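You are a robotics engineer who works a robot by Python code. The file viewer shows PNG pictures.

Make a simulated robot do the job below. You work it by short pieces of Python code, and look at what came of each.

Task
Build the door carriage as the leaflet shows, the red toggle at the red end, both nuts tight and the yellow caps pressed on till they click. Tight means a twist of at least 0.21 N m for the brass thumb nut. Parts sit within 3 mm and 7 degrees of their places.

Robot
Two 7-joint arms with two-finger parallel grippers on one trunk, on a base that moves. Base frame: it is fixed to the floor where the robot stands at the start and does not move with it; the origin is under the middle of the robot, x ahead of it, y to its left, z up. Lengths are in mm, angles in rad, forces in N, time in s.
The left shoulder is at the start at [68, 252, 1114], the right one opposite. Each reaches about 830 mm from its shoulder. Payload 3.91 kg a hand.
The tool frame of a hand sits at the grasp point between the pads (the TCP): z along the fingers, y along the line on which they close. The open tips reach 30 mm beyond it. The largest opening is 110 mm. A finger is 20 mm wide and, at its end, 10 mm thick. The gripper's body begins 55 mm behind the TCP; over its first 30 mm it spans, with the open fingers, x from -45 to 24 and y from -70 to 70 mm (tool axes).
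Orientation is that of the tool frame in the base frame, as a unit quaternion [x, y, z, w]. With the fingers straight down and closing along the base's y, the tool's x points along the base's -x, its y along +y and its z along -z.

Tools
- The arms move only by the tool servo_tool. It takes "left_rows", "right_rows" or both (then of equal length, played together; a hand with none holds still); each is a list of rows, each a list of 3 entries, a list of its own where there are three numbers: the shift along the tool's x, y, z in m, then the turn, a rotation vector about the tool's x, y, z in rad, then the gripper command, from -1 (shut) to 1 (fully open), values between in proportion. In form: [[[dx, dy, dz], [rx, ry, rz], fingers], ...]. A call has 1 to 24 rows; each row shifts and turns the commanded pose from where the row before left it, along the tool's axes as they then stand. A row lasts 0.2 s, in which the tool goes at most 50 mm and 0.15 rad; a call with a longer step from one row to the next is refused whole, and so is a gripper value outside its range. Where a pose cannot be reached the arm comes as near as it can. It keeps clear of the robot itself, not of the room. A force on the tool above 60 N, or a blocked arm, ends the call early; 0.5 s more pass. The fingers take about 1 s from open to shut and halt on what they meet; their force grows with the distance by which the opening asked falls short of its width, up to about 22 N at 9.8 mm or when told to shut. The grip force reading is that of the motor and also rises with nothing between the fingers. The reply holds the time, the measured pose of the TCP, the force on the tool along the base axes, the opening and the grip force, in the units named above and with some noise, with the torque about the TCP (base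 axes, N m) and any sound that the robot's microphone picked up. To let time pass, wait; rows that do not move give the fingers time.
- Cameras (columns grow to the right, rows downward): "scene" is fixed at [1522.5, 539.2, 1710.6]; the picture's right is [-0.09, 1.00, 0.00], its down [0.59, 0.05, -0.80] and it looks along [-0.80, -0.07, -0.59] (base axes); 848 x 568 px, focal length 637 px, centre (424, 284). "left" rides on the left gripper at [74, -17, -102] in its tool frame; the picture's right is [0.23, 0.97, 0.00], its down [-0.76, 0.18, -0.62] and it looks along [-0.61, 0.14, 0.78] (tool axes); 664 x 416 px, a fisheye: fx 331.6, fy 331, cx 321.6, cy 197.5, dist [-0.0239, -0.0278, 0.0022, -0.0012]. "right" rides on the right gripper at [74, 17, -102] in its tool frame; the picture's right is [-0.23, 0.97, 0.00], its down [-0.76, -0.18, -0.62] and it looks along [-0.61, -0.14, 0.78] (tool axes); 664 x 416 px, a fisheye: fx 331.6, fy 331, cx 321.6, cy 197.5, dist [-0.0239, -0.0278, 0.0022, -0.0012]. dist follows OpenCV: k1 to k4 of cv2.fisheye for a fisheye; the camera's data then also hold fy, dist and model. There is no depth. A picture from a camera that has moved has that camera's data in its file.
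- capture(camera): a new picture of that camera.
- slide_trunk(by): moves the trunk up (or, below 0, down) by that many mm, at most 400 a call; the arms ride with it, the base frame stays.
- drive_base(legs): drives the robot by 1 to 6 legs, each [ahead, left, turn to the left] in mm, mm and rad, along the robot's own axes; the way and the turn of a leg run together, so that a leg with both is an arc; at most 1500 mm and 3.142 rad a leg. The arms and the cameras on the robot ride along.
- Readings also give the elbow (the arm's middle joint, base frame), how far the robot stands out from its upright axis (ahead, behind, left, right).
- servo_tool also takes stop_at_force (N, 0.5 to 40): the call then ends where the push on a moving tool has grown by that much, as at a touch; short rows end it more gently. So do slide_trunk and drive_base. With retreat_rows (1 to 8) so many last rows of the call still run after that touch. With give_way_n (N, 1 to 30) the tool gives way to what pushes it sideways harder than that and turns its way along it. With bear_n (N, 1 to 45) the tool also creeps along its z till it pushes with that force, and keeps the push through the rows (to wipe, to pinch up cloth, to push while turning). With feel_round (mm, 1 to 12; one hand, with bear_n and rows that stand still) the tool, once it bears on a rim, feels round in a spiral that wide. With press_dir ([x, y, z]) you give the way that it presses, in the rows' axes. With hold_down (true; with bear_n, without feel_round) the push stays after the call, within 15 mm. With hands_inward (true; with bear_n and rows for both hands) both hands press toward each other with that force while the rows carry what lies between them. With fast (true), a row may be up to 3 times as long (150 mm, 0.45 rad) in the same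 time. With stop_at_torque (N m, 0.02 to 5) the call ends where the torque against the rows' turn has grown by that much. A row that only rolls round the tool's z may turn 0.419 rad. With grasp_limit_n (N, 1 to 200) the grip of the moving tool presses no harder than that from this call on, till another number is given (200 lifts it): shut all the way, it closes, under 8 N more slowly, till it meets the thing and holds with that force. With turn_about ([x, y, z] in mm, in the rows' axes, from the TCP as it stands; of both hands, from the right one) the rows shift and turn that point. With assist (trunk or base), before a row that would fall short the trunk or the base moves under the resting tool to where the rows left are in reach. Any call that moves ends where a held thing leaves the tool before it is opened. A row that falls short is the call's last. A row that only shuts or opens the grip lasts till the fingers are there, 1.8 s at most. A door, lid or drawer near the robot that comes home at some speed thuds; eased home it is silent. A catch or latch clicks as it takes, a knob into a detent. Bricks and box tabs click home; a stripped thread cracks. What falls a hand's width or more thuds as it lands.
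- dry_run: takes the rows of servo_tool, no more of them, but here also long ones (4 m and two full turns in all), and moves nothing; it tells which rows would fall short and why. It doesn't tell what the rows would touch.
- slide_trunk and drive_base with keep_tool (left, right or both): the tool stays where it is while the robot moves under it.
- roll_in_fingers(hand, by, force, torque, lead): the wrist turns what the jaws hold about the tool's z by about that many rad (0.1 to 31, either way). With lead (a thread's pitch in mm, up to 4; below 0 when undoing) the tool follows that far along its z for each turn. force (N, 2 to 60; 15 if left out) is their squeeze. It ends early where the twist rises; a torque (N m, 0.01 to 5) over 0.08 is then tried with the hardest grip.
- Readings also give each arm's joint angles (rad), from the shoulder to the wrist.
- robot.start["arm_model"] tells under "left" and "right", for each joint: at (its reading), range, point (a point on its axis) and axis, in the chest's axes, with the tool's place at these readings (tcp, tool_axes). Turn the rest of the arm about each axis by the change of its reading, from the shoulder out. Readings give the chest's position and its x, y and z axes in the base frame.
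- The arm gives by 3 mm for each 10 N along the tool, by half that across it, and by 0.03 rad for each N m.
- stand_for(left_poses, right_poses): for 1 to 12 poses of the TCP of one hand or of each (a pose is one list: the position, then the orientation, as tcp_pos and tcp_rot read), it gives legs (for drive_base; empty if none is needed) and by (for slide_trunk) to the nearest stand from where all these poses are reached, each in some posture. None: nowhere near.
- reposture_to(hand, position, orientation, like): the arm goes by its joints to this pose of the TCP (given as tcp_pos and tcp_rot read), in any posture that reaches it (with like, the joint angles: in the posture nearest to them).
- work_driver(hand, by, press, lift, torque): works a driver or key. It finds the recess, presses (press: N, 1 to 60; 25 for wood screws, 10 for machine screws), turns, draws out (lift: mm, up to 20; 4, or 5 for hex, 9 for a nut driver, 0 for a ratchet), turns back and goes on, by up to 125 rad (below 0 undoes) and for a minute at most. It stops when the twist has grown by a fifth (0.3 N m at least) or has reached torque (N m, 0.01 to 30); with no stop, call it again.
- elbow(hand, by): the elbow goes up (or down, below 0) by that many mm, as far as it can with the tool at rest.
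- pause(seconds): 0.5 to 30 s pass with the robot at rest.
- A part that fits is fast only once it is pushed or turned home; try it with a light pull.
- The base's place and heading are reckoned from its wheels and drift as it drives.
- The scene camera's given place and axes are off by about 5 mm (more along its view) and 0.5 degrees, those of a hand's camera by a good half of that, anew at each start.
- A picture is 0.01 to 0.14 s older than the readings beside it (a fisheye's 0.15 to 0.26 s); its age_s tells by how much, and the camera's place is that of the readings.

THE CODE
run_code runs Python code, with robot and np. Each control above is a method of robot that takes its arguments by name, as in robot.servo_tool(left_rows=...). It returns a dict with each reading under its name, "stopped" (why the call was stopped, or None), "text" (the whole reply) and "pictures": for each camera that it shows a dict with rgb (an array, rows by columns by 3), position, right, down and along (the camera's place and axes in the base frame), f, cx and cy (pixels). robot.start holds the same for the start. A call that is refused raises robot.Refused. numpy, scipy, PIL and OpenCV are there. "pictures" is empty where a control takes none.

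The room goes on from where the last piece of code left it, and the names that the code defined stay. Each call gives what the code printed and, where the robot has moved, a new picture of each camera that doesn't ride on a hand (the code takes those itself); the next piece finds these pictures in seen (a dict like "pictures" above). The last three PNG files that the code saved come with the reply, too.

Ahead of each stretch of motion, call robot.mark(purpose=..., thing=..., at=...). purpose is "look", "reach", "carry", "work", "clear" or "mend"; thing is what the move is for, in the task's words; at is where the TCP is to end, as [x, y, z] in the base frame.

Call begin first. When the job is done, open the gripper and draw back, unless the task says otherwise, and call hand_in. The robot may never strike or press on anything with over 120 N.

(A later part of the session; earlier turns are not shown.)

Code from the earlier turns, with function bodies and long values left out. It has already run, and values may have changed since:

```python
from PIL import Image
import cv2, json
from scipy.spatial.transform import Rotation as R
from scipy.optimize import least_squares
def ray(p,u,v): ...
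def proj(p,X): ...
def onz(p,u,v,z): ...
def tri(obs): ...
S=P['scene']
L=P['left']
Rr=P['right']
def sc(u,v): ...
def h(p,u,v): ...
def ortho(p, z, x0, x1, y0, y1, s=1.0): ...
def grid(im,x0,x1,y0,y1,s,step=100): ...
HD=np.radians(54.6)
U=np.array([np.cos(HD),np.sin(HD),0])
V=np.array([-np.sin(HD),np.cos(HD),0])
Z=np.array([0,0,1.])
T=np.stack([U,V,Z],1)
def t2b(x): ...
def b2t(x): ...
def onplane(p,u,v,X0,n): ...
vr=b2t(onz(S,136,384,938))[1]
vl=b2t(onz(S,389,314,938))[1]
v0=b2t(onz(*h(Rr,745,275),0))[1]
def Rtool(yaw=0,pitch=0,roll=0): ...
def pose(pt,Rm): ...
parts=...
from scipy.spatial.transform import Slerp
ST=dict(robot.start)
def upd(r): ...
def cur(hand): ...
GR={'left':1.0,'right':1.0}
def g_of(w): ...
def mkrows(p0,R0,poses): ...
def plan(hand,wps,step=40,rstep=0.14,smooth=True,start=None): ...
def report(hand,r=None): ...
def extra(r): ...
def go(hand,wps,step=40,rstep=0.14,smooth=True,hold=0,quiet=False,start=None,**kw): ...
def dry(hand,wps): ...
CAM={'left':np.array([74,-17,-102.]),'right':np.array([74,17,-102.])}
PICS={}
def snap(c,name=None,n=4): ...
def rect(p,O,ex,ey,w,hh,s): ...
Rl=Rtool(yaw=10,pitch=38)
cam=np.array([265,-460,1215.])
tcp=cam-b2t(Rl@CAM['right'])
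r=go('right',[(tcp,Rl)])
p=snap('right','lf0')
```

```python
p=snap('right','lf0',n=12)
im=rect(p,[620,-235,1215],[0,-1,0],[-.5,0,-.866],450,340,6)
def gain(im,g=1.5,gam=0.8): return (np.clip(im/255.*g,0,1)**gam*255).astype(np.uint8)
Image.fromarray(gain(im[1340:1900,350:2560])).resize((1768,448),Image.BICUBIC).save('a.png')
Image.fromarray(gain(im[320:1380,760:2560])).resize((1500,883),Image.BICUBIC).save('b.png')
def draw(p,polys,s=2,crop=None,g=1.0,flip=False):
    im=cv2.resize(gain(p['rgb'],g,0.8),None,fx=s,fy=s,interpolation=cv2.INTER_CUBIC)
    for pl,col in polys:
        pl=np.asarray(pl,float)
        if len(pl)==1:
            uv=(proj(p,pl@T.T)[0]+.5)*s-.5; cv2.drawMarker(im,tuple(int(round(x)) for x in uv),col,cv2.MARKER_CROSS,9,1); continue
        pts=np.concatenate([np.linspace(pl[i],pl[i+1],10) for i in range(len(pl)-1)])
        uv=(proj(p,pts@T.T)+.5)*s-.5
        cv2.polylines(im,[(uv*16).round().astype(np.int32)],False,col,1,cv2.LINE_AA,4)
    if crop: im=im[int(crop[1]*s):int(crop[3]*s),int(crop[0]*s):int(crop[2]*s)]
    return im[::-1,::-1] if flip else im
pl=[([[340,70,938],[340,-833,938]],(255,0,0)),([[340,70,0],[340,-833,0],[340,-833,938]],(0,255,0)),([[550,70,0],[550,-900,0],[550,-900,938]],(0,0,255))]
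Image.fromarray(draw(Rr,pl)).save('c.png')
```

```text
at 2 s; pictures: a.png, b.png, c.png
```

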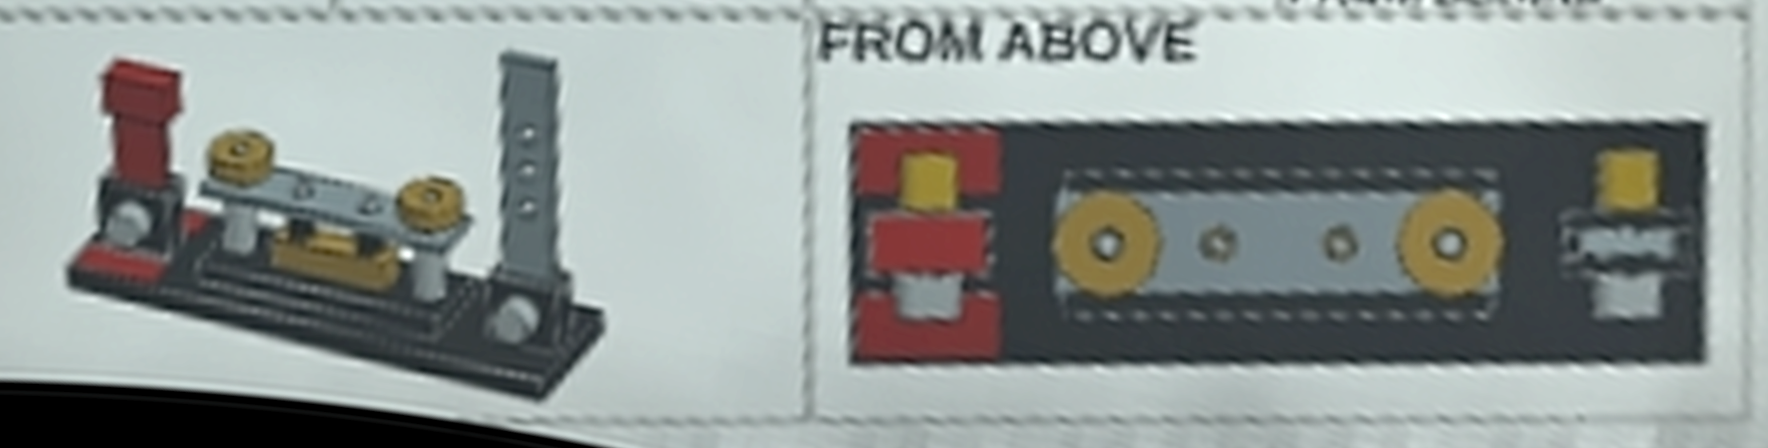

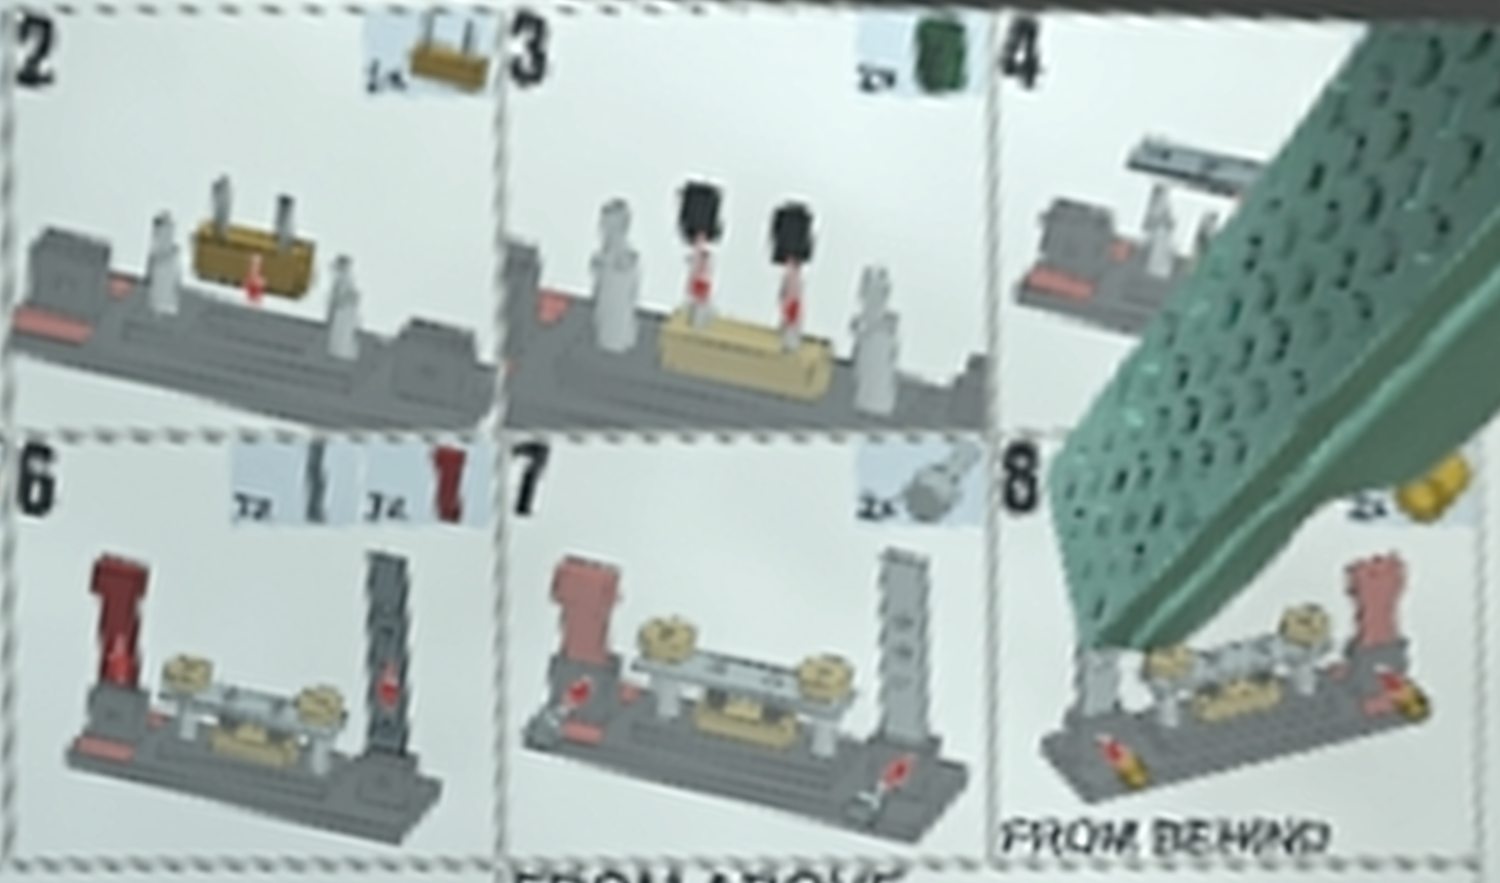

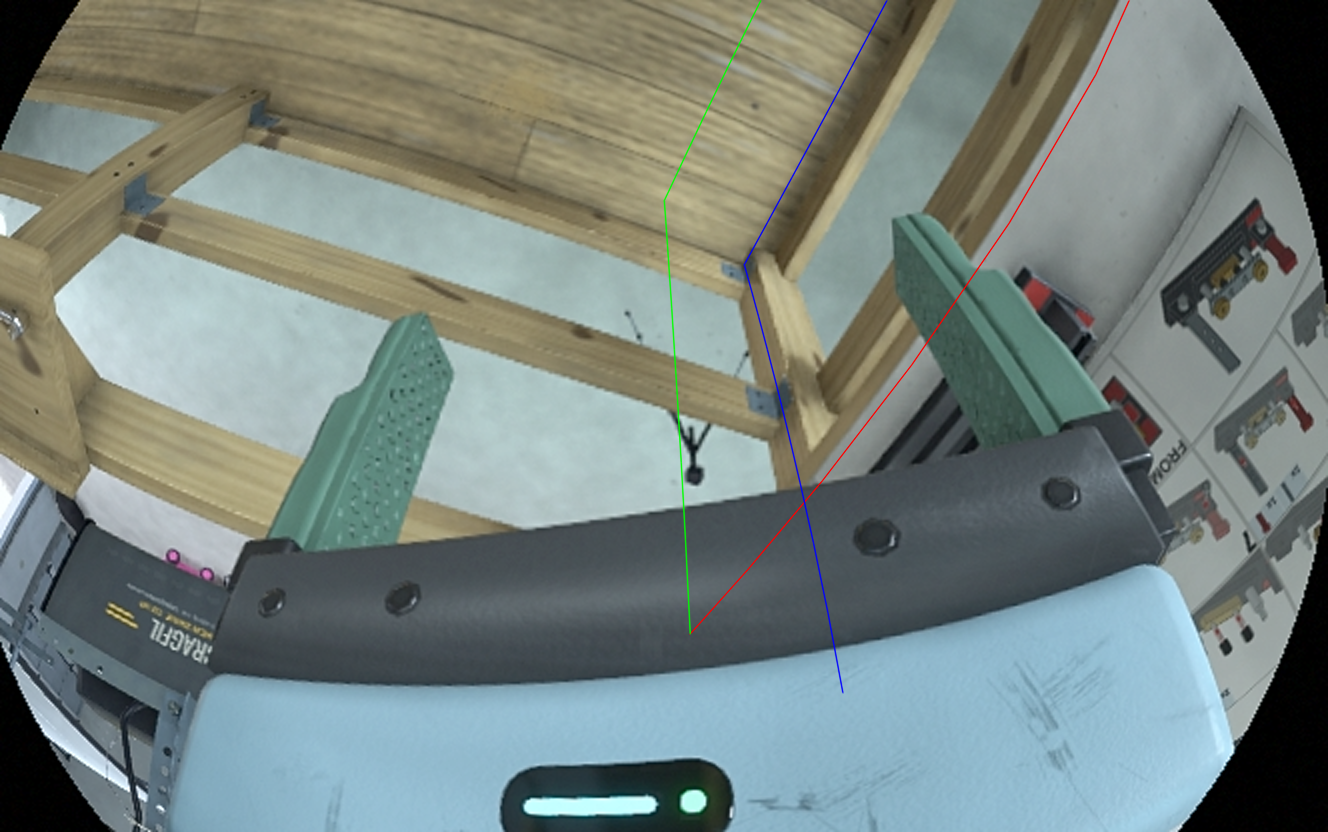

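```python
def symm(a,b):
    f=lambda x: np.concatenate([proj(S,[x[0],-x[1],x[2]])-a,proj(S,[x[0],x[1],x[2]])-b])
    r=least_squares(f,[100,100,1000]); return r.x.round(0),r.fun.round(1)
for n,a,b_ in [('bottom front',(715,620),(1005,632)),('top front',(520,335),(945,362))]:
    print(n,symm(np.array(a)/3,np.array(b_)/3))
print('panel centre',onplane(S,820/3,600/3,[0,0,0],np.array([0,1.,0])),onplane(S,770/3,455/3,[0,0,0],np.array([0,1.,0])),'head',onplane(S,719/3,135/3,[0,0,0],np.array([0,1.,0])),'leg',onplane(S,775/3,700/3,[0,0,0],np.array([0,1.,0])))
AM=robot.start['arm_model']
AMn={h_:{k:np.array(v,float) for k,v in AM[h_].items()} for h_ in AM}
def rod(a,t):
    K=np.array([[0,-a[2],a[1]],[a[2],0,-a[0]],[-a[1],a[0],0]]); return np.eye(3)+np.sin(t)*K+(1-np.cos(t))*K@K
def fkc(hand,q):
    m=AMn[hand]; Rm=np.eye(3); t=np.zeros(3); pts=[];axs=[]
    for i in range(7):
        pt=m['point'][i]; ax=m['axis'][i]/np.linalg.norm(m['axis'][i])
        pts.append(Rm@pt+t); axs.append(Rm@ax)
        Ri=rod(ax,q[i]-m['at'][i]); t=Rm@(pt-Ri@pt)+t; Rm=Rm@Ri
    return Rm@m['tcp']+t, Rm@m['tool_axes'], np.array(pts), np.array(axs)
def chest(): return np.array(ST['chest position'],float), np.array(ST['chest axes'],float).T
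def fk(hand,q,ch=None):
    c,Rc=chest() if ch is None else ch
    p,Rm,pts,axs=fkc(hand,q); return c+Rc@p,Rc@Rm,c+pts@Rc.T
for hd in ['left','right']:
    p,Rm,pts=fk(hd,ST[hd+'_joint angles']); print(p,cur(hd)[0],R.from_matrix(Rm.T@cur(hd)[1]).magnitude(),pts[3])
print(robot.start['text'][:100])
```

```text
bottom front (array([-50., 143., 789.]), array([ 0. , -0.2, -0. ,  0.2]))
top front (array([ 152.,  168., 1148.]), array([-0.1,  2.1,  0.1, -2. ]))
panel centre [ 45.528   0.    869.561] [ 107.762    0.    1038.993] head [ 101.89     0.    1293.461] leg [190.585   0.    853.809]
[ 435.256  203.575 1147.488] [ 435.9  203.6 1149.2] 1.0012296130776934 [ 314.868  456.342 1207.542]
[ 584.045   29.465 1173.299] [ 584.6   29.1 1174.5] 1.0020055989467431 [ 394.553 -292.431 1173.295]
time_s: 0.0
left_tcp_pos: [436.2, 203.9, 1148.9]
left_tcp_rot: [-0.001, 1.0, -0.001, 0.0]
left_force
at 2 s; pictures: none, as the robot has not moved
```

```python
for hd in AMn: AMn[hd]['tool_axes']=np.array(AM[hd]['tool_axes'],float).T
def vline(obs):
    A=[];b=[]
    for p,u,v in obs:
        o,d=ray(p,u,v); n=np.array([-d[1],d[0]]); n/=np.linalg.norm(n); A.append(n); b.append(n@o[:2])
    x=np.linalg.lstsq(np.array(A),np.array(b),rcond=None)[0]; return b2t([*x,0])
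print('post',vline([(S,560,240),(S,588,20),h(L,1245,262),h(L,1315,330)]))
for z in [850,900,940]:
    print(z,[b2t(onz(S,*uv,z))[:2].round() for uv in [(466,215),(545,163),(612,275),(704,196)]])
print('workbench',[b2t(onz(S,*uv,900))[:2].round() for uv in [(412,80),(510,44),(330,50)]])
p=PICS['lf0']
Image.fromarray(draw(p,[],s=7,crop=(40,0,260,100),g=1.6,flip=True)).save('a.png')
Image.fromarray(draw(Rr,[],s=7,crop=(420,110,580,250),g=1.6,flip=True)).save('b.png')
L=snap('left','L0',n=10)
Image.fromarray(draw(L,[],s=5,crop=(450,100,664,330),g=1.1,flip=True)).save('c.png')
```

```text
post [802.48  113.769   0.   ]
850 [array([451., 264.]), array([445., 670.]), array([875., 266.]), array([894., 779.])]
900 [array([502., 195.]), array([496., 577.]), array([901., 197.]), array([919., 680.])]
940 [array([542., 140.]), array([536., 503.]), array([922., 141.]), array([939., 600.])]
workbench [array([-264.,  862.]), array([-246., 1489.]), array([-779.,  920.])]
at 2 s; pictures: a.png, b.png, c.png
```

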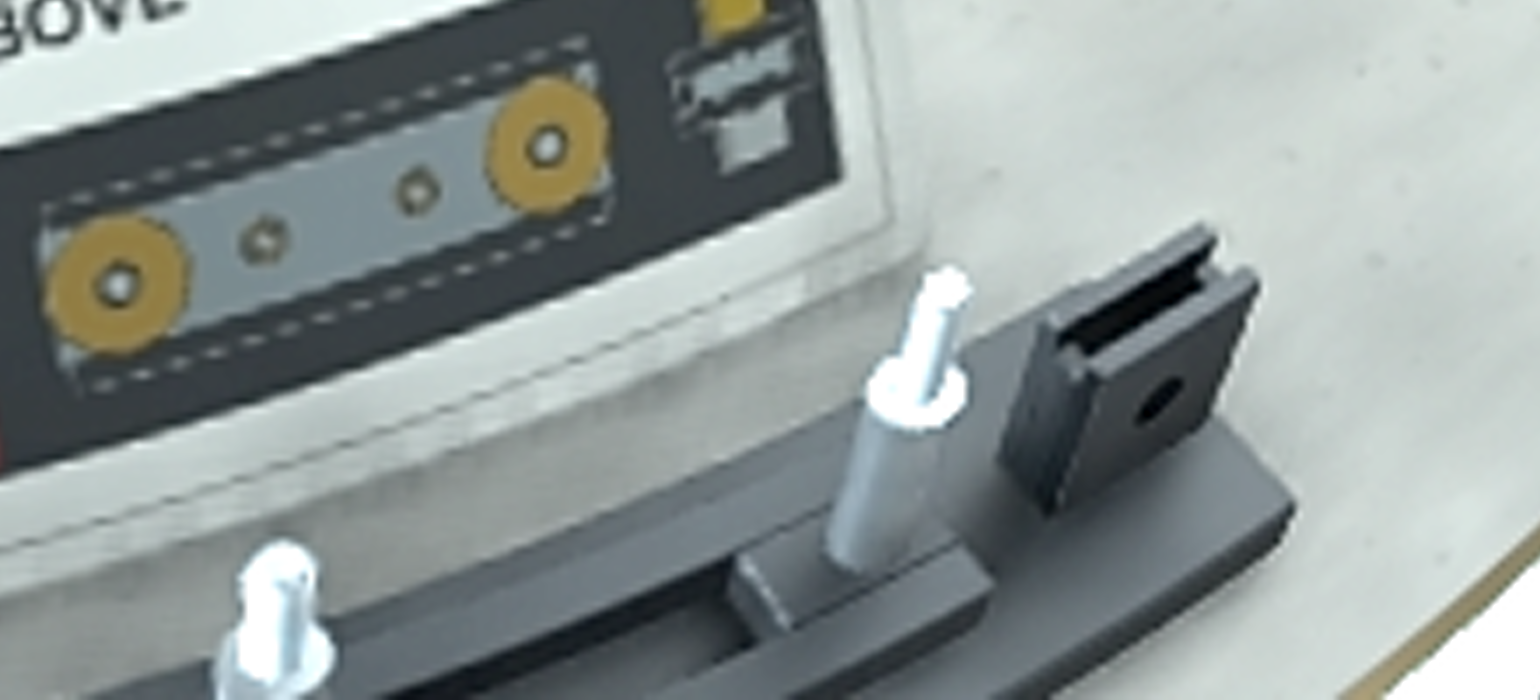

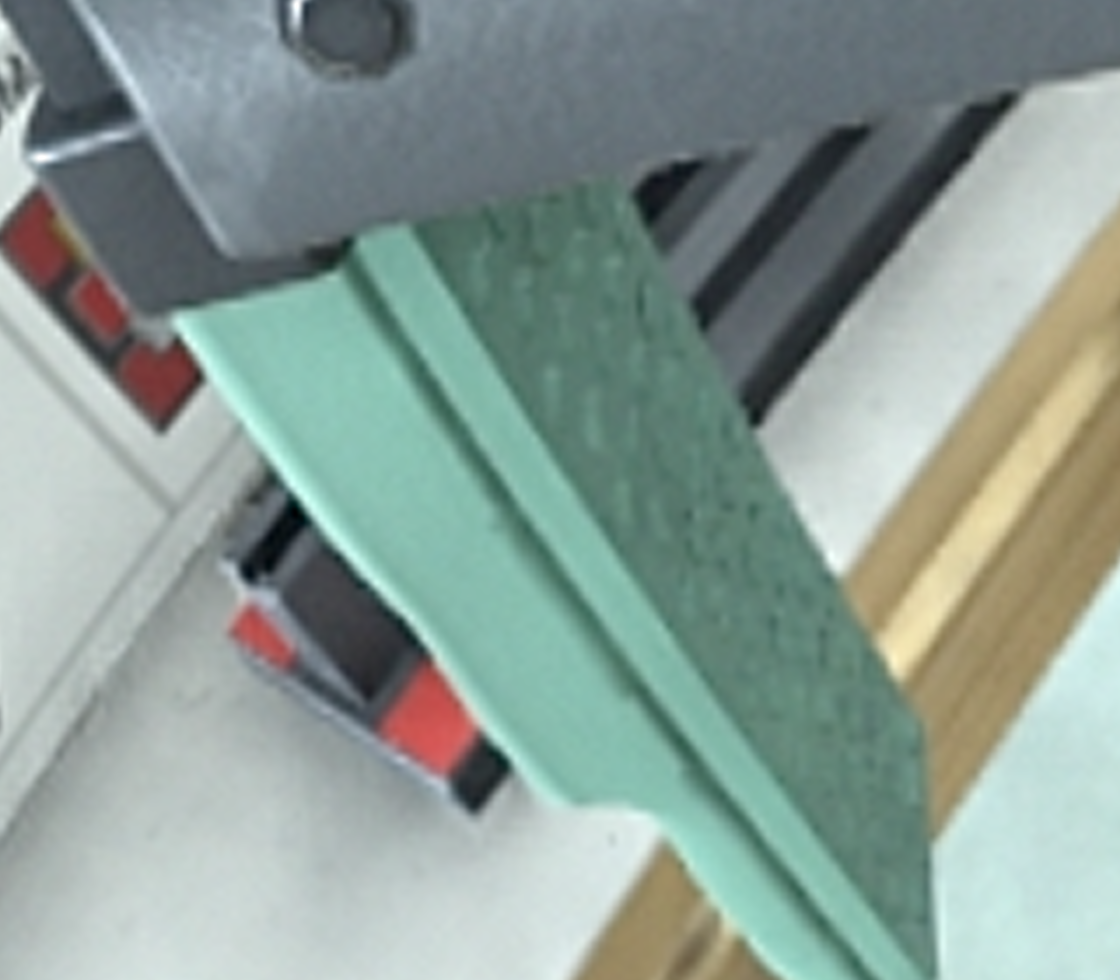

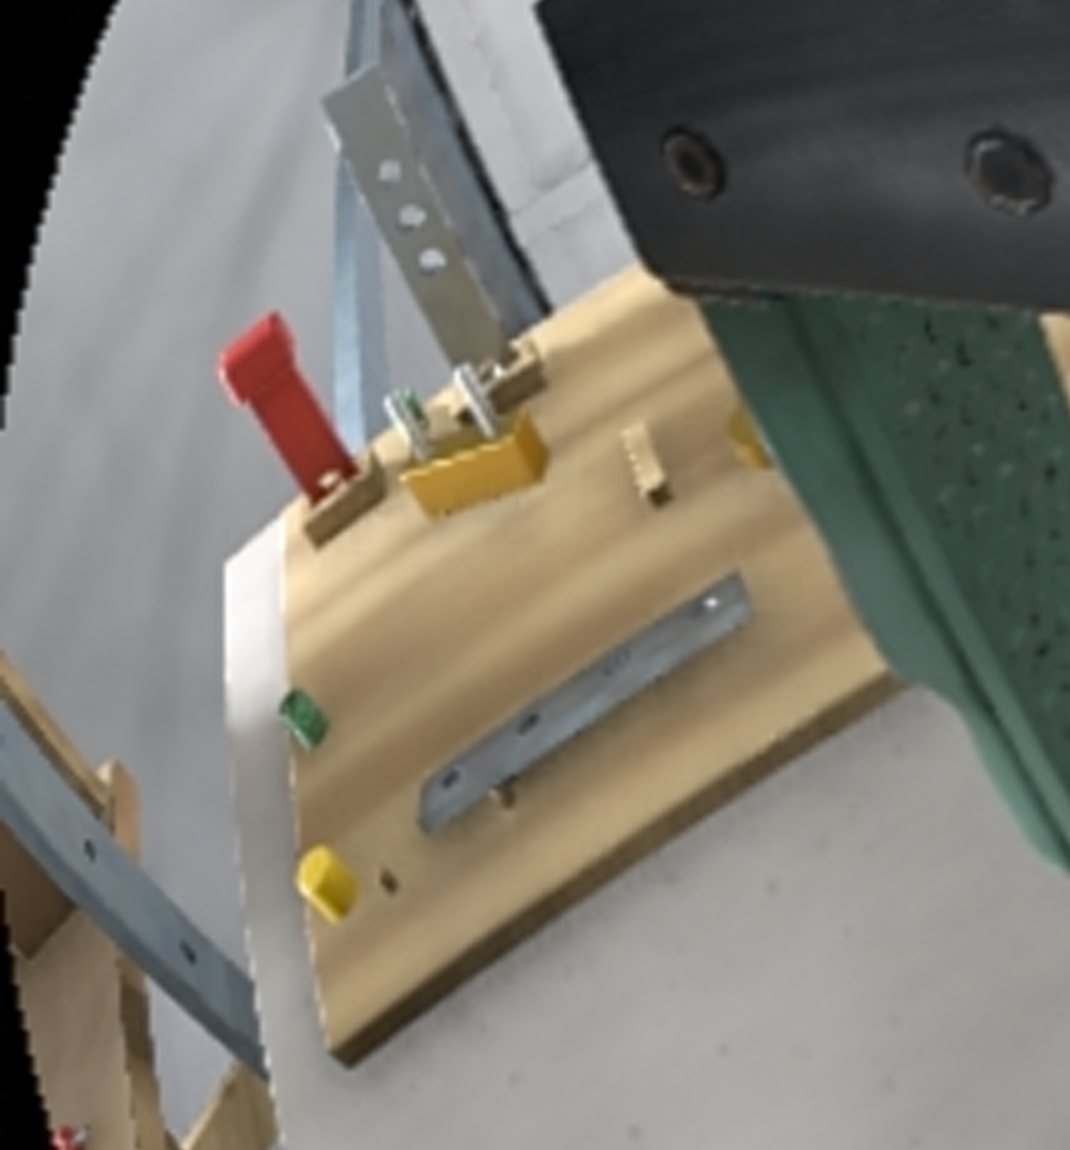

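```python
def swivel(pts):
    s,e,w=pts[1],pts[3],pts[5]; a=(w-s)/np.linalg.norm(w-s); o=e-s-a*((e-s)@a)
    up=Z-a*(Z@a); up/=np.linalg.norm(up); lf=np.cross(up,a)
    return np.degrees(np.arctan2(o@up,abs(o@lf))), np.sign(o@lf)
def chest_at(ub,vb,phi,dz=0):
    hd=HD+np.radians(phi); Rb=R.from_euler('z',hd).as_matrix()
    c0=np.array([47.4,0.8,1124.4+dz]); Rc0=np.array(robot.start['chest axes'],float).T
    return t2b([ub,vb,0])+Rb@c0, Rb@Rc0
def ik(hand,pt,Rm,ch=None,q0=None,sw=-4,wsw=0.05):
    m=AMn[hand]; q0=np.array(ST[hand+'_joint angles'] if q0 is None else q0,float)
    lo,hi=m['range'][:,0],m['range'][:,1]; q0=np.clip(q0,lo+1e-3,hi-1e-3); X=t2b(pt)
    def f(q):
        p,Rq,pts=fk(hand,q,ch)
        return np.concatenate([p-X,300*R.from_matrix(Rq@Rm.T).as_rotvec(),[wsw*(swivel(pts)[0]-sw)]])
    r=least_squares(f,q0,bounds=(lo,hi),max_nfev=60); p,Rq,pts=fk(hand,r.x,ch)
    return r.x,np.linalg.norm(r.fun[:6]),pts
tests=[('block',[878,-79,985],Rtool(25)),('g1',[820,11,985],Rtool(0)),('g2',[950,-56,985],Rtool(0,0)),('strip',[737,-91,985],Rtool(90)),('stripb',[737,-91,985],Rtool(-90)),('nut2',[816,-277,985],Rtool()),('tog',[933,-20,1050],Rtool()),('bar',[931,-101,1090],Rtool()),('pin1',[905,-261,1000],Rtool()),
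('w c',[635,-70,980],Rtool()),('w c90',[635,-70,1010],Rtool(90)),('w c-90',[635,-70,1010],Rtool(-90)),('w red',[600,20,990],Rtool()),('w grey',[600,-160,990],Rtool())]
for stand in [(104,-147,-54.6),(210,-296,-10)]:
    ch=chest_at(*stand); print(stand)
    for n,pt,Rm in tests:
        q,e,pts=ik('left',pt,Rm,ch); print('%7s'%n,q.round(2),'err %.1f'%e,'elbow',b2t(pts[3]).round(),'d %.0f'%np.linalg.norm(pts[5]-pts[1]),'sw %.0f'%swivel(pts)[0])
pl=[([[u_,70,0],[u_,-900,0]],c) for u_,c in [(550,(0,0,255)),(600,(255,0,0))]]
Image.fromarray(draw(Rr,pl,s=5,crop=(350,0,570,170))).save('c.png')
```

```text
(104, -147, -54.6)
  block [ 2.97  1.54 -2.31  1.37 -1.58  1.73 -1.94] err 0.0 elbow [ 639.  110. 1127.] d 534 sw -7
     g1 [ 1.93  1.87 -1.3   1.64 -1.52  1.71 -2.41] err 0.0 elbow [ 574.  192. 1132.] d 480 sw -4
     g2 [ 2.37  1.36 -1.76  0.87 -1.59  1.69 -2.68] err 0.0 elbow [ 663.   53. 1139.] d 605 sw -4
  strip [ 1.93  1.8  -1.27  2.   -1.47  1.71 -0.41] err 0.0 elbow [ 590.  176. 1131.] d 396 sw -4
 stripb [ 2.97  1.72 -2.16  2.23 -1.54  1.96 -3.  ] err 104.4 elbow [ 618.  141. 1085.] d 337 sw -15
   nut2 [ 2.19  1.19 -1.56  1.43 -1.54  1.7  -1.94] err 0.0 elbow [ 678.   -4. 1134.] d 522 sw -4
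    tog [ 2.97  1.39 -2.27  0.93 -1.57  1.81 -2.7 ] err 0.0 elbow [ 650.   79. 1167.] d 599 sw -6
    bar [ 2.76  1.21 -2.05  0.85 -1.51  1.85 -2.6 ] err 0.0 elbow [ 663.   25. 1194.] d 608 sw -4
   pin1 [ 2.24  1.04 -1.6   0.93 -1.57  1.71 -2.3 ] err 0.0 elbow [ 680.  -54. 1146.] d 599 sw -4
    w c [ 2.02  2.   -1.32  2.39 -1.41  1.69 -1.79] err 0.0 elbow [ 539.  220. 1128.] d 293 sw -4
  w c90 [ 1.91  2.   -1.13  2.36 -1.32  1.72 -0.22] err 0.0 elbow [ 539.  218. 1146.] d 300 sw -4
 w c-90 [ 2.67  1.84 -1.7   2.45 -1.33  2.01 -3.  ] err 51.5 elbow [ 587.  176. 1077.] d 275 sw -20
  w red [ 2.02  2.38 -1.28  2.46 -1.35  1.7  -2.08] err 0.0 elbow [ 426.  271. 1135.] d 271 sw -4
 w grey [ 1.73  1.68 -0.99  2.43 -1.36  1.7  -1.42] err 0.0 elbow [ 616.  145. 1135.] d 281 sw -4
(210, -296, -10)
  block [ 2.14  0.71 -1.5   1.19 -1.56  1.7  -2.04] err 0.0 elbow [ 619.   85. 1136.] d 564 sw -4
     g1 [ 2.16  1.02 -1.51  1.5  -1.54  1.7  -2.49] err 0.0 elbow [ 560.  172. 1133.] d 510 sw -4
     g2 [ 2.15  0.42 -1.51  0.5  -1.61  1.68 -2.88] err 0.0 elbow [ 647.   -7. 1143.] d 635 sw -4
  strip [ 2.13  0.99 -1.47  1.89 -1.49  1.71 -0.49] err 0.0 elbow [ 567.  163. 1131.] d 425 sw -4
 stripb [ 1.91  0.86 -1.15  2.16 -1.57  1.95 -3.  ] err 124.2 elbow [ 592.  130. 1088.] d 354 sw -14
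   nut2 [ 2.12  0.38 -1.47  1.29 -1.56  1.7  -2.05] err 0.0 elbow [ 649.  -20. 1135.] d 547 sw -4
    tog [ 2.27  0.52 -1.55  0.6  -1.57  1.78 -2.88] err 0.0 elbow [ 635.   28. 1175.] d 629 sw -4
    bar [ 2.33  0.33 -1.53  0.47 -1.57  1.84 -2.82] err 0.0 elbow [ 641.  -36. 1198.] d 636 sw -4
   pin1 [ 2.17  0.15 -1.48  0.65 -1.6   1.71 -2.47] err 0.0 elbow [ 648.  -95. 1149.] d 626 sw -4
    w c [ 2.13  1.2  -1.44  2.28 -1.43  1.7  -1.88] err 0.0 elbow [ 515.  211. 1128.] d 322 sw -4
  w c90 [ 2.26  1.19 -1.48  2.26 -1.35  1.73 -0.31] err 0.0 elbow [ 516.  209. 1145.] d 329 sw -4
 w c-90 [ 1.83  0.98 -0.94  2.39 -1.37  2.01 -3.  ] err 71.2 elbow [ 564.  166. 1082.] d 292 sw -19
  w red [ 2.84  1.53 -2.11  2.36 -1.38  1.71 -2.13] err 0.0 elbow [ 414.  261. 1131.] d 300 sw -5
 w grey [ 2.13  0.92 -1.4   2.34 -1.39  1.7  -1.53] err 0.0 elbow [ 582.  145. 1134.] d 307 sw -4
at 2 s; pictures: c.png
```

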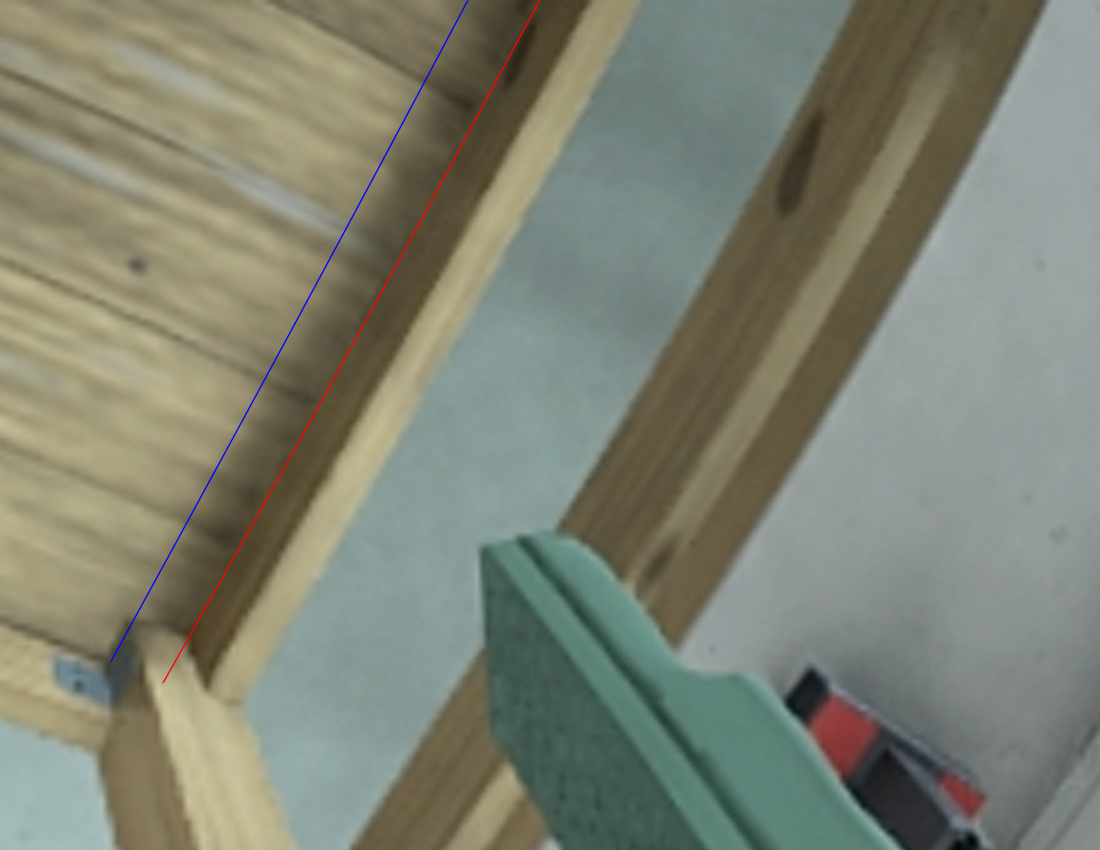

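```python
def unflip(x,y,crop,s): return ((crop[2]*s-1-x)+.5)/s-.5, ((crop[3]*s-1-y)+.5)/s-.5
p=PICS['lf0']; c1=(40,0,260,100); c2=(420,110,580,250)
s6=lambda x,y:(S,60+(x+.5)/6-.5,270+(y+.5)/6-.5)
X,e=tri([(p,*unflip(1295,505,c1,7)),s6(228,545)]); print('far front corner',b2t(X),e)
for z in [938,946]:
    print(z,b2t(onz(p,*unflip(1295,505,c1,7),z)),b2t(onz(p,*unflip(990,698,c1,7),z)),b2t(onz(Rr,*unflip(452,778,c2,7),z)),b2t(onz(Rr,*unflip(228,630,c2,7),z)),b2t(onz(*s6(228,545),z)),b2t(onz(*s6(348,655),z)),b2t(onz(*h(L,402,372),z)))
# leaflet features in both right pictures
X,e=tri([(p,*unflip(750,783,(0,0,664,416),2)),(Rr,*unflip(160,432,c2,7))]); print('leaflet pt',b2t(X),e)
for yaw,pitch in [(90,-15),(90,-20),(-90,20),(-90,30)]:
  for n,pt in [('pick',[390,-550,970]),('up',[390,-530,1040]),('mid',[400,-300,1020]),('mid2',[420,-120,1020]),('work',[635,-60,970])]:
    q0=np.array(ST['left_joint angles']); q0[6]=0 if yaw>0 else -2.5
    q,e,pts=ik('left',pt,Rtool(yaw,pitch),q0=q0); print(yaw,pitch,'%7s'%n,q.round(2),'err %.1f'%e,'elbow',b2t(pts[3]).round(),'d %.0f'%np.linalg.norm(pts[5]-pts[1]),'sw %.0f'%swivel(pts)[0])
```

```text
far front corner [ 367.304 -679.387  947.297] [1.4, 1.4]
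938 [ 372.11  -685.654  938.   ] [ 372.551 -621.606  938.   ] [ 374.497 -451.297  938.   ] [ 440.753 -450.633  938.   ] [ 354.256 -677.241  938.   ] [ 423.461 -677.444  938.   ] [ 435.512 -449.834  938.   ]
946 [ 368.368 -678.952  946.   ] [ 368.797 -616.732  946.   ] [ 367.465 -449.815  946.   ] [ 431.887 -449.169  946.   ] [ 364.272 -679.845  946.   ] [ 432.759 -680.046  946.   ] [ 433.599 -443.075  946.   ]
leaflet pt [ 469.825 -470.54   956.534] [0.3, 0.3]
90 -15    pick [ 2.11  0.02 -1.48  0.83 -1.66  1.4   0.19] err 0.0 elbow [ 419. -195. 1127.] d 610 sw -4
90 -15      up [ 2.21  0.08 -1.44  0.93 -1.61  1.51  0.24] err 0.0 elbow [ 433. -181. 1163.] d 599 sw -4
90 -15     mid [ 2.18  0.77 -1.41  2.05 -1.56  1.54  0.66] err 0.0 elbow [ 566.    3. 1146.] d 385 sw -4
90 -15    mid2 [ 2.38  1.36 -1.5   2.51 -1.37  1.51  0.56] err 1.3 elbow [ 559.  198. 1145.] d 256 sw -5
90 -15    work [ 2.02  1.63 -1.39  1.97 -1.45  1.43 -0.28] err 0.0 elbow [ 523.  275. 1118.] d 405 sw -4
90 -20    pick [ 2.09  0.09 -1.48  0.97 -1.69  1.32  0.27] err 0.0 elbow [ 439. -181. 1123.] d 594 sw -4
90 -20      up [ 2.2   0.15 -1.44  1.06 -1.64  1.43  0.3 ] err 0.0 elbow [ 451. -168. 1159.] d 583 sw -4
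90 -20     mid [ 2.17  0.82 -1.41  2.1  -1.61  1.46  0.68] err 0.0 elbow [ 569.   17. 1143.] d 370 sw -4
90 -20    mid2 [ 2.04  1.39 -1.15  2.51 -1.41  1.51  0.52] err 11.0 elbow [ 558.  206. 1123.] d 256 sw -10
90 -20    work [ 2.12  1.67 -1.5   1.98 -1.42  1.34 -0.31] err 0.0 elbow [ 514.  287. 1115.] d 401 sw -4
-90 20    pick [ 2.09  0.09 -1.48  0.97 -1.69  1.32 -2.88] err 0.0 elbow [ 439. -181. 1123.] d 594 sw -4
-90 20      up [ 2.2   0.15 -1.44  1.06 -1.64  1.43 -2.84] err 0.0 elbow [ 451. -168. 1159.] d 583 sw -4
-90 20     mid [ 2.17  0.82 -1.41  2.1  -1.61  1.46 -2.46] err 0.0 elbow [ 569.   17. 1143.] d 370 sw -4
-90 20    mid2 [ 2.04  1.39 -1.15  2.51 -1.41  1.5  -2.62] err 11.0 elbow [ 558.  206. 1123.] d 256 sw -10
-90 20    work [ 0.77  1.82 -0.34  2.21 -1.57  1.06 -3.  ] err 79.1 elbow [ 514.  272. 1190.] d 343 sw 13
-90 30    pick [ 2.07  0.21 -1.49  1.19 -1.8   1.15 -2.75] err 0.0 elbow [ 469. -157. 1114.] d 564 sw -4
-90 30      up [ 2.17  0.26 -1.44  1.26 -1.73  1.26 -2.73] err 0.0 elbow [ 480. -145. 1150.] d 552 sw -4
-90 30     mid [ 2.15  0.9  -1.41  2.21 -1.75  1.32 -2.41] err 0.0 elbow [ 575.   45. 1135.] d 341 sw -4
-90 30    mid2 [ 1.74  1.5  -0.87  2.51 -1.45  1.34 -2.73] err 29.1 elbow [ 543.  240. 1116.] d 256 sw -10
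-90 30    work [ 0.45  2.32 -0.56  2.27 -1.57  0.13 -3.  ] err 80.1 elbow [ 473.  209. 1326.] d 326 sw 53
at 2 s; pictures: none, as the robot has not moved
```

```python
def both(lr,rr,**kw):
    n=max(len(lr),len(rr))
    lr=lr+[[[0,0,0],[0,0,0],lr[-1][2] if lr else GR['left']]]*(n-len(lr)); rr=rr+[[[0,0,0],[0,0,0],rr[-1][2] if rr else GR['right']]]*(n-len(rr))
    for i in range(0,n,24):
        r=upd(robot.servo_tool(left_rows=lr[i:i+24],right_rows=rr[i:i+24],**kw)); extra(r)
        GR['left']=lr[min(i+23,n-1)][2]; GR['right']=rr[min(i+23,n-1)][2]
        if r['stopped']: break
    report('left'); report('right'); return r
def ok(hand,rows):
    t=robot.dry_run(**{hand+'_rows':rows[:24]})['text']; 
    good='fall short' not in t or 'no row' in t.lower()
    if not good: print('DRY',t)
    return good
pr,Rr0=cur('right')
rr=plan('right',[(b2t(pr)+[-112,0,45],Rr0),(b2t([325,-270,1110]),Rtool(-54.6))],step=41,smooth=False)
Rb=Rtool(90,-14)
lr=plan('left',[([400,-548,1050],Rb,g_of(62))],rstep=0.145)
print(len(rr),len(lr))
print(robot.dry_run(right_rows=rr)['text']); print(robot.dry_run(left_rows=lr)['text'])
```

```text
12 18
every row is in reach
left hand would fall short: row 17, 18 (row 17: the arm would meet the other arm; short by 17.0 mm and 0.122 rad; the last pose is in reach with the trunk moved by -50.0 mm; with assist the robot looks for a place from which the rows are in reach)
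at 2 s; pictures: scene
```

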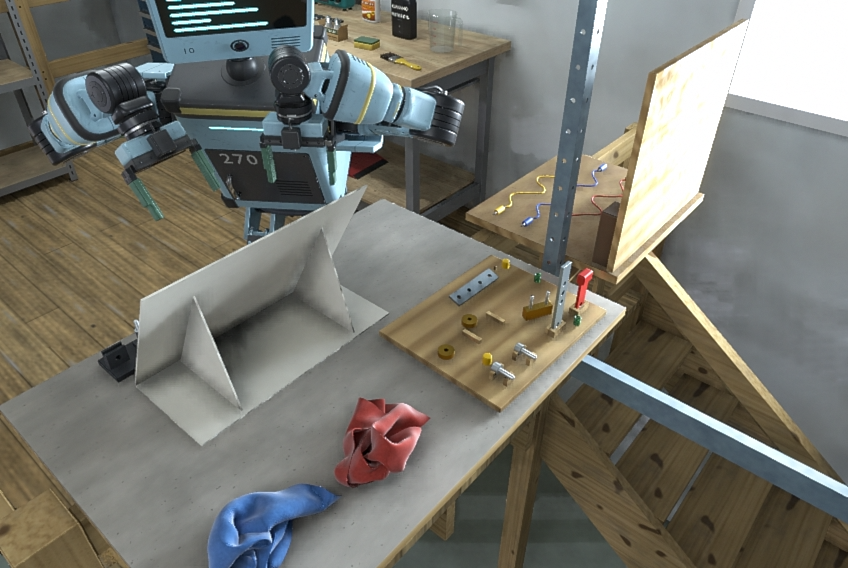

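```python
print(robot.dry_run(left_rows=lr,right_rows=rr+[[[0,0,0],[0,0,0],1]]*6)['text'])
robot.mark(purpose='reach',thing='carriage base',at=list(t2b([400,-557,975])))
both(lr[:3],rr[:3])
p=snap('right','lf1',n=8); snap('left','L1')
Image.fromarray(gain(rect(p,[628,-235,1215],[0,-1,0],[-.5,0,-.866],450,340,3))).save('a.png')
rr=plan('right',[(b2t([325,-270,1110]),Rtool(-54.6))],step=41)
lr=plan('left',[([400,-545,1040],Rb,g_of(62))],rstep=0.145)
t=robot.dry_run(left_rows=lr,right_rows=rr+[[[0,0,0],[0,0,0],1]]*(len(lr)-len(rr)))['text']; print(t)
if 'every row' in t:
    both(lr,rr)
    p=snap('left','B0')
    Image.fromarray(draw(p,[([[368,-449.5,946.5],[432,-449.5,946.5],[432,-679.5,946.5],[368,-679.5,946.5],[368,-449.5,946.5]],(255,255,0))],g=1.4)).save('b.png')
    print(ST['left_joint angles'],b2t(ST['left_elbow']))
```

```text
every row is in reach
  >> left joints allow a turn about the tool's z of: [1.396, -4.712] | right joints allow a turn about the tool's z of: [5.934, 0.0]
left tcp [ 415.  -289.9 1131.3] z [-0.051 -0.026 -0.998] y [ 0.504  0.862 -0.049] F [-0.2 -0.5  1.3] M [ 0.01 -0.01  0.  ] w 62.2 gf 0.1 stop None t 3.5
right tcp [ 252.6 -458.1 1218.1] z [ 0.565  0.062 -0.823] y [-0.058  0.998  0.036] F [0.4 0.2 0.2] M [0. 0. 0.] w 110.2 gf 0.0 stop None t 3.5
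every row is in reach
  >> left joints allow a turn about the tool's z of: [3.142, -2.967] | right joints allow a turn about the tool's z of: [4.887, -1.222]
left tcp [ 400.9 -543.7 1042.1] z [ 0.001 -0.243 -0.97 ] y [-1.     0.    -0.001] F [ 0.9 -0.7  0. ] M [ 0.03 -0.02 -0.03] w 62.2 gf 0.0 stop None t 7.0
right tcp [ -33.5 -422.5 1110.6] z [ 0.  0. -1.] y [0.816 0.578 0.   ] F [ 0.1  1.1 -0.2] M [-0.02  0.01 -0.01] w 110.2 gf 0.1 stop None t 7.0
[2.334, -0.005, -1.756, 0.74, -1.286, 1.396, 0.115] [ 406.831 -189.578 1194.8  ]
at 7 s; pictures: scene, a.png, b.png
```

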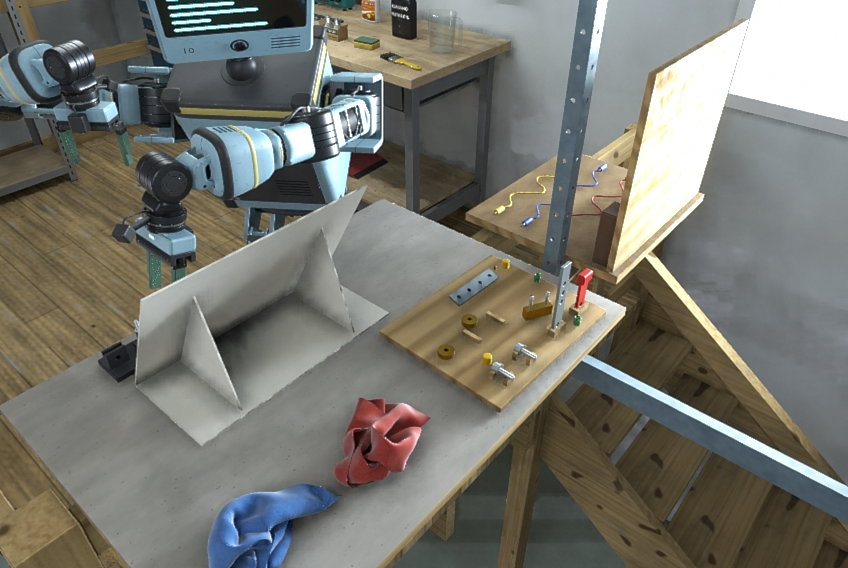

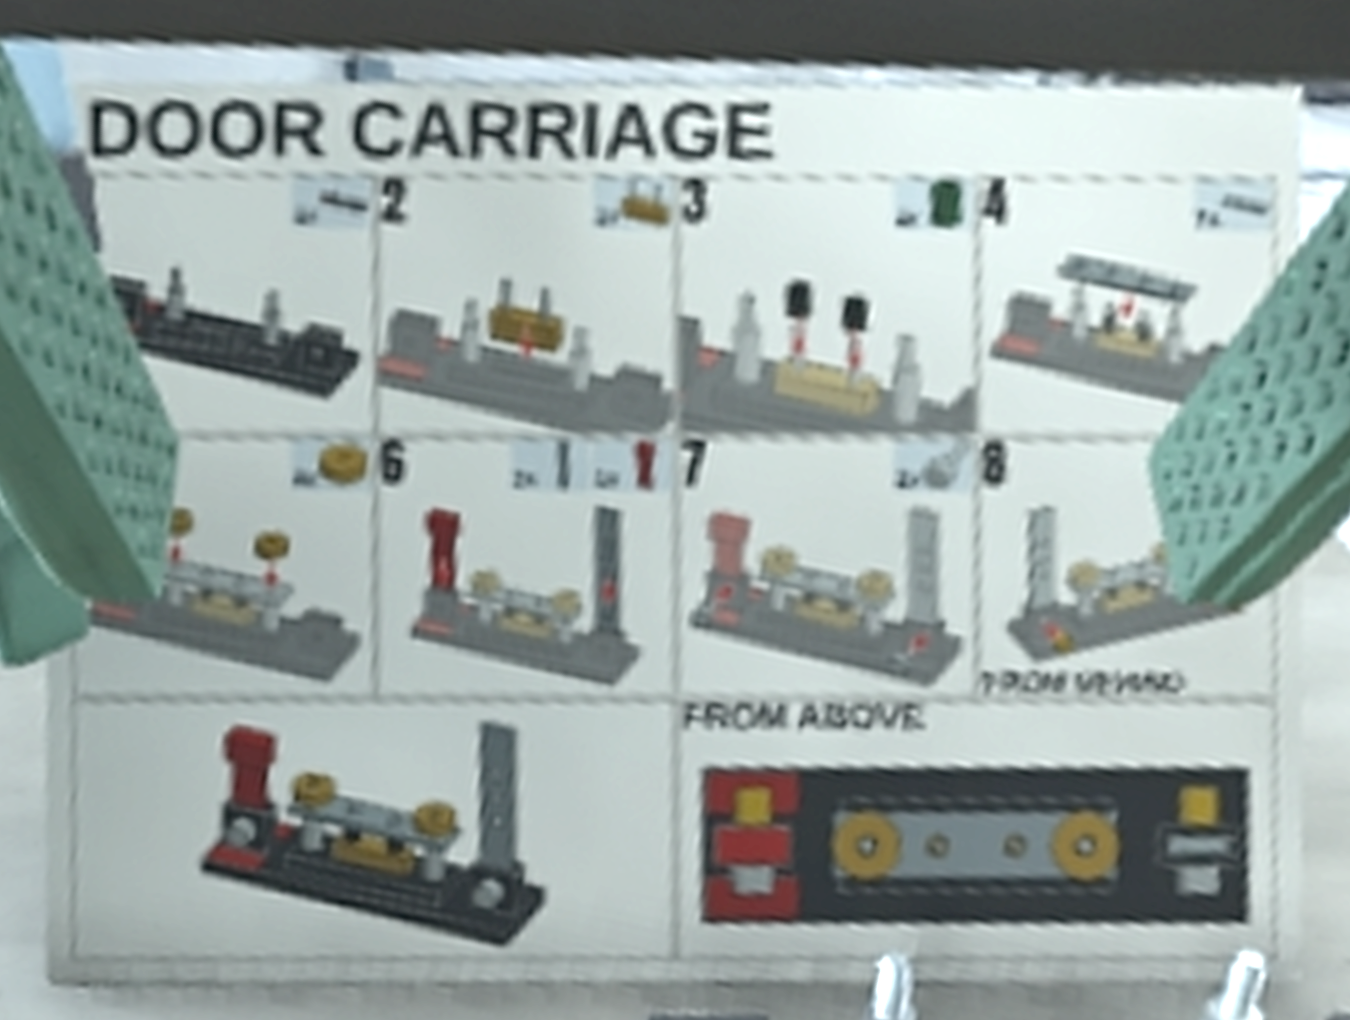

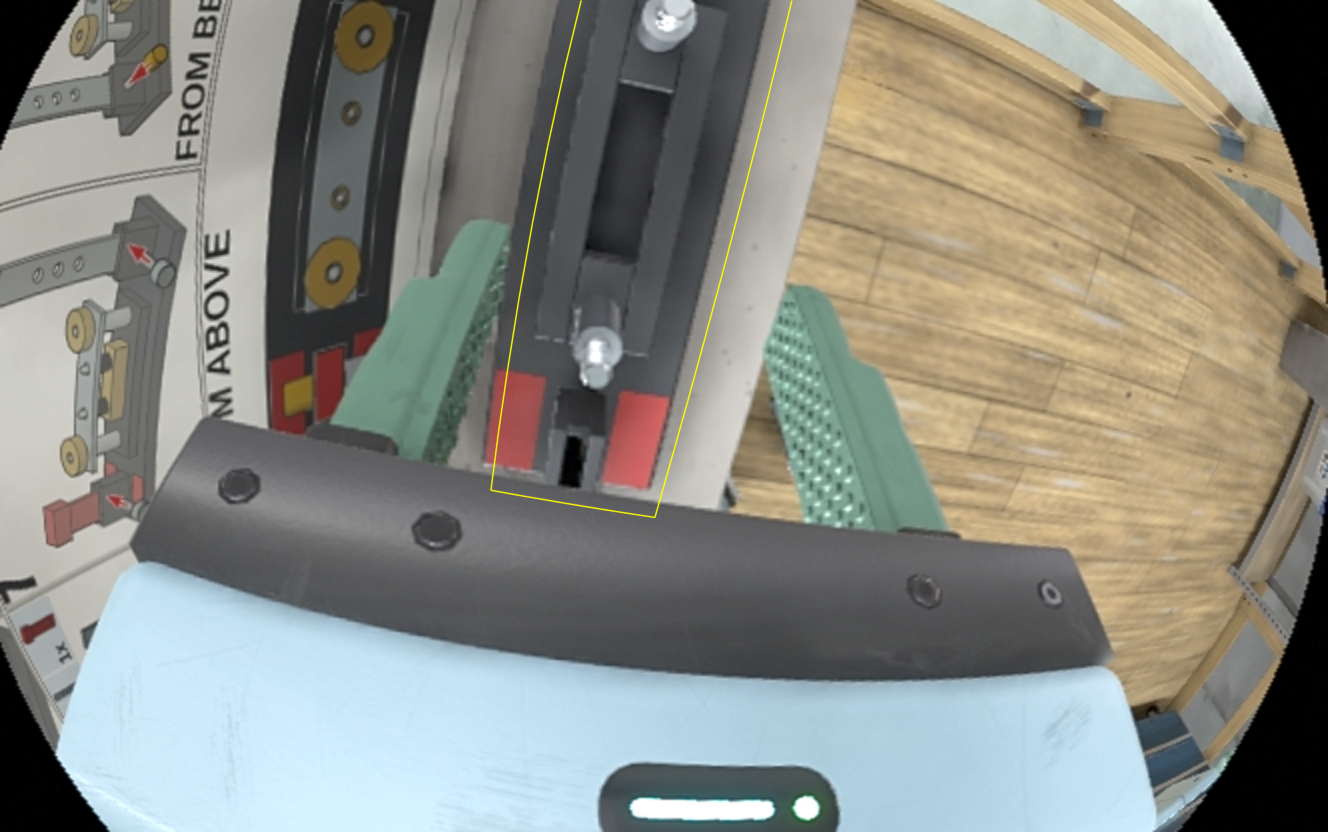

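```python
def tool2t(p,x):
    t,Rm=p['tcp']; return (np.asarray(x,float)@Rm.T+t)@T
def fingers(p,w):
    out=[]
    for s in (-1,1):
        out.append((tool2t(p,[[10,s*w/2,-20],[10,s*w/2,30],[-10,s*w/2,30],[-10,s*w/2,-20]]),(255,0,0)))
        out.append((tool2t(p,[[10,s*w/2,30],[10,s*(w/2+10),30],[10,s*(w/2+10),15]]),(255,0,0)))
    return out
ims=[]
for n,w,crops in [('L0',110,[(160,85,230,165),(410,135,480,215)]),('B0',62.2,[(205,90,275,170),(365,125,435,205)])]:
    p=PICS[n]; ims.append(np.hstack([draw(p,fingers(p,w),s=8,crop=c) for c in crops]))
    t,Rm=p['tcp']; print(Rm.T@(p['position']-t),Rm.T@p['right'],Rm.T@p['down'],Rm.T@p['along'])
Image.fromarray(np.vstack(ims)).save('a.png')
p=PICS['B0']
Image.fromarray(draw(p,[],s=5,crop=(230,0,400,255),g=1.7)).save('b.png')
```

```text
[ 74.235 -17.452 -99.8  ] [0.227 0.974 0.   ] [-0.762  0.177 -0.623] [-0.607  0.141  0.782]
[ 74.239 -15.601 -99.718] [ 0.227  0.974 -0.001] [-0.763  0.177 -0.622] [-0.606  0.142  0.783]
at 7 s; pictures: a.png, b.png
```

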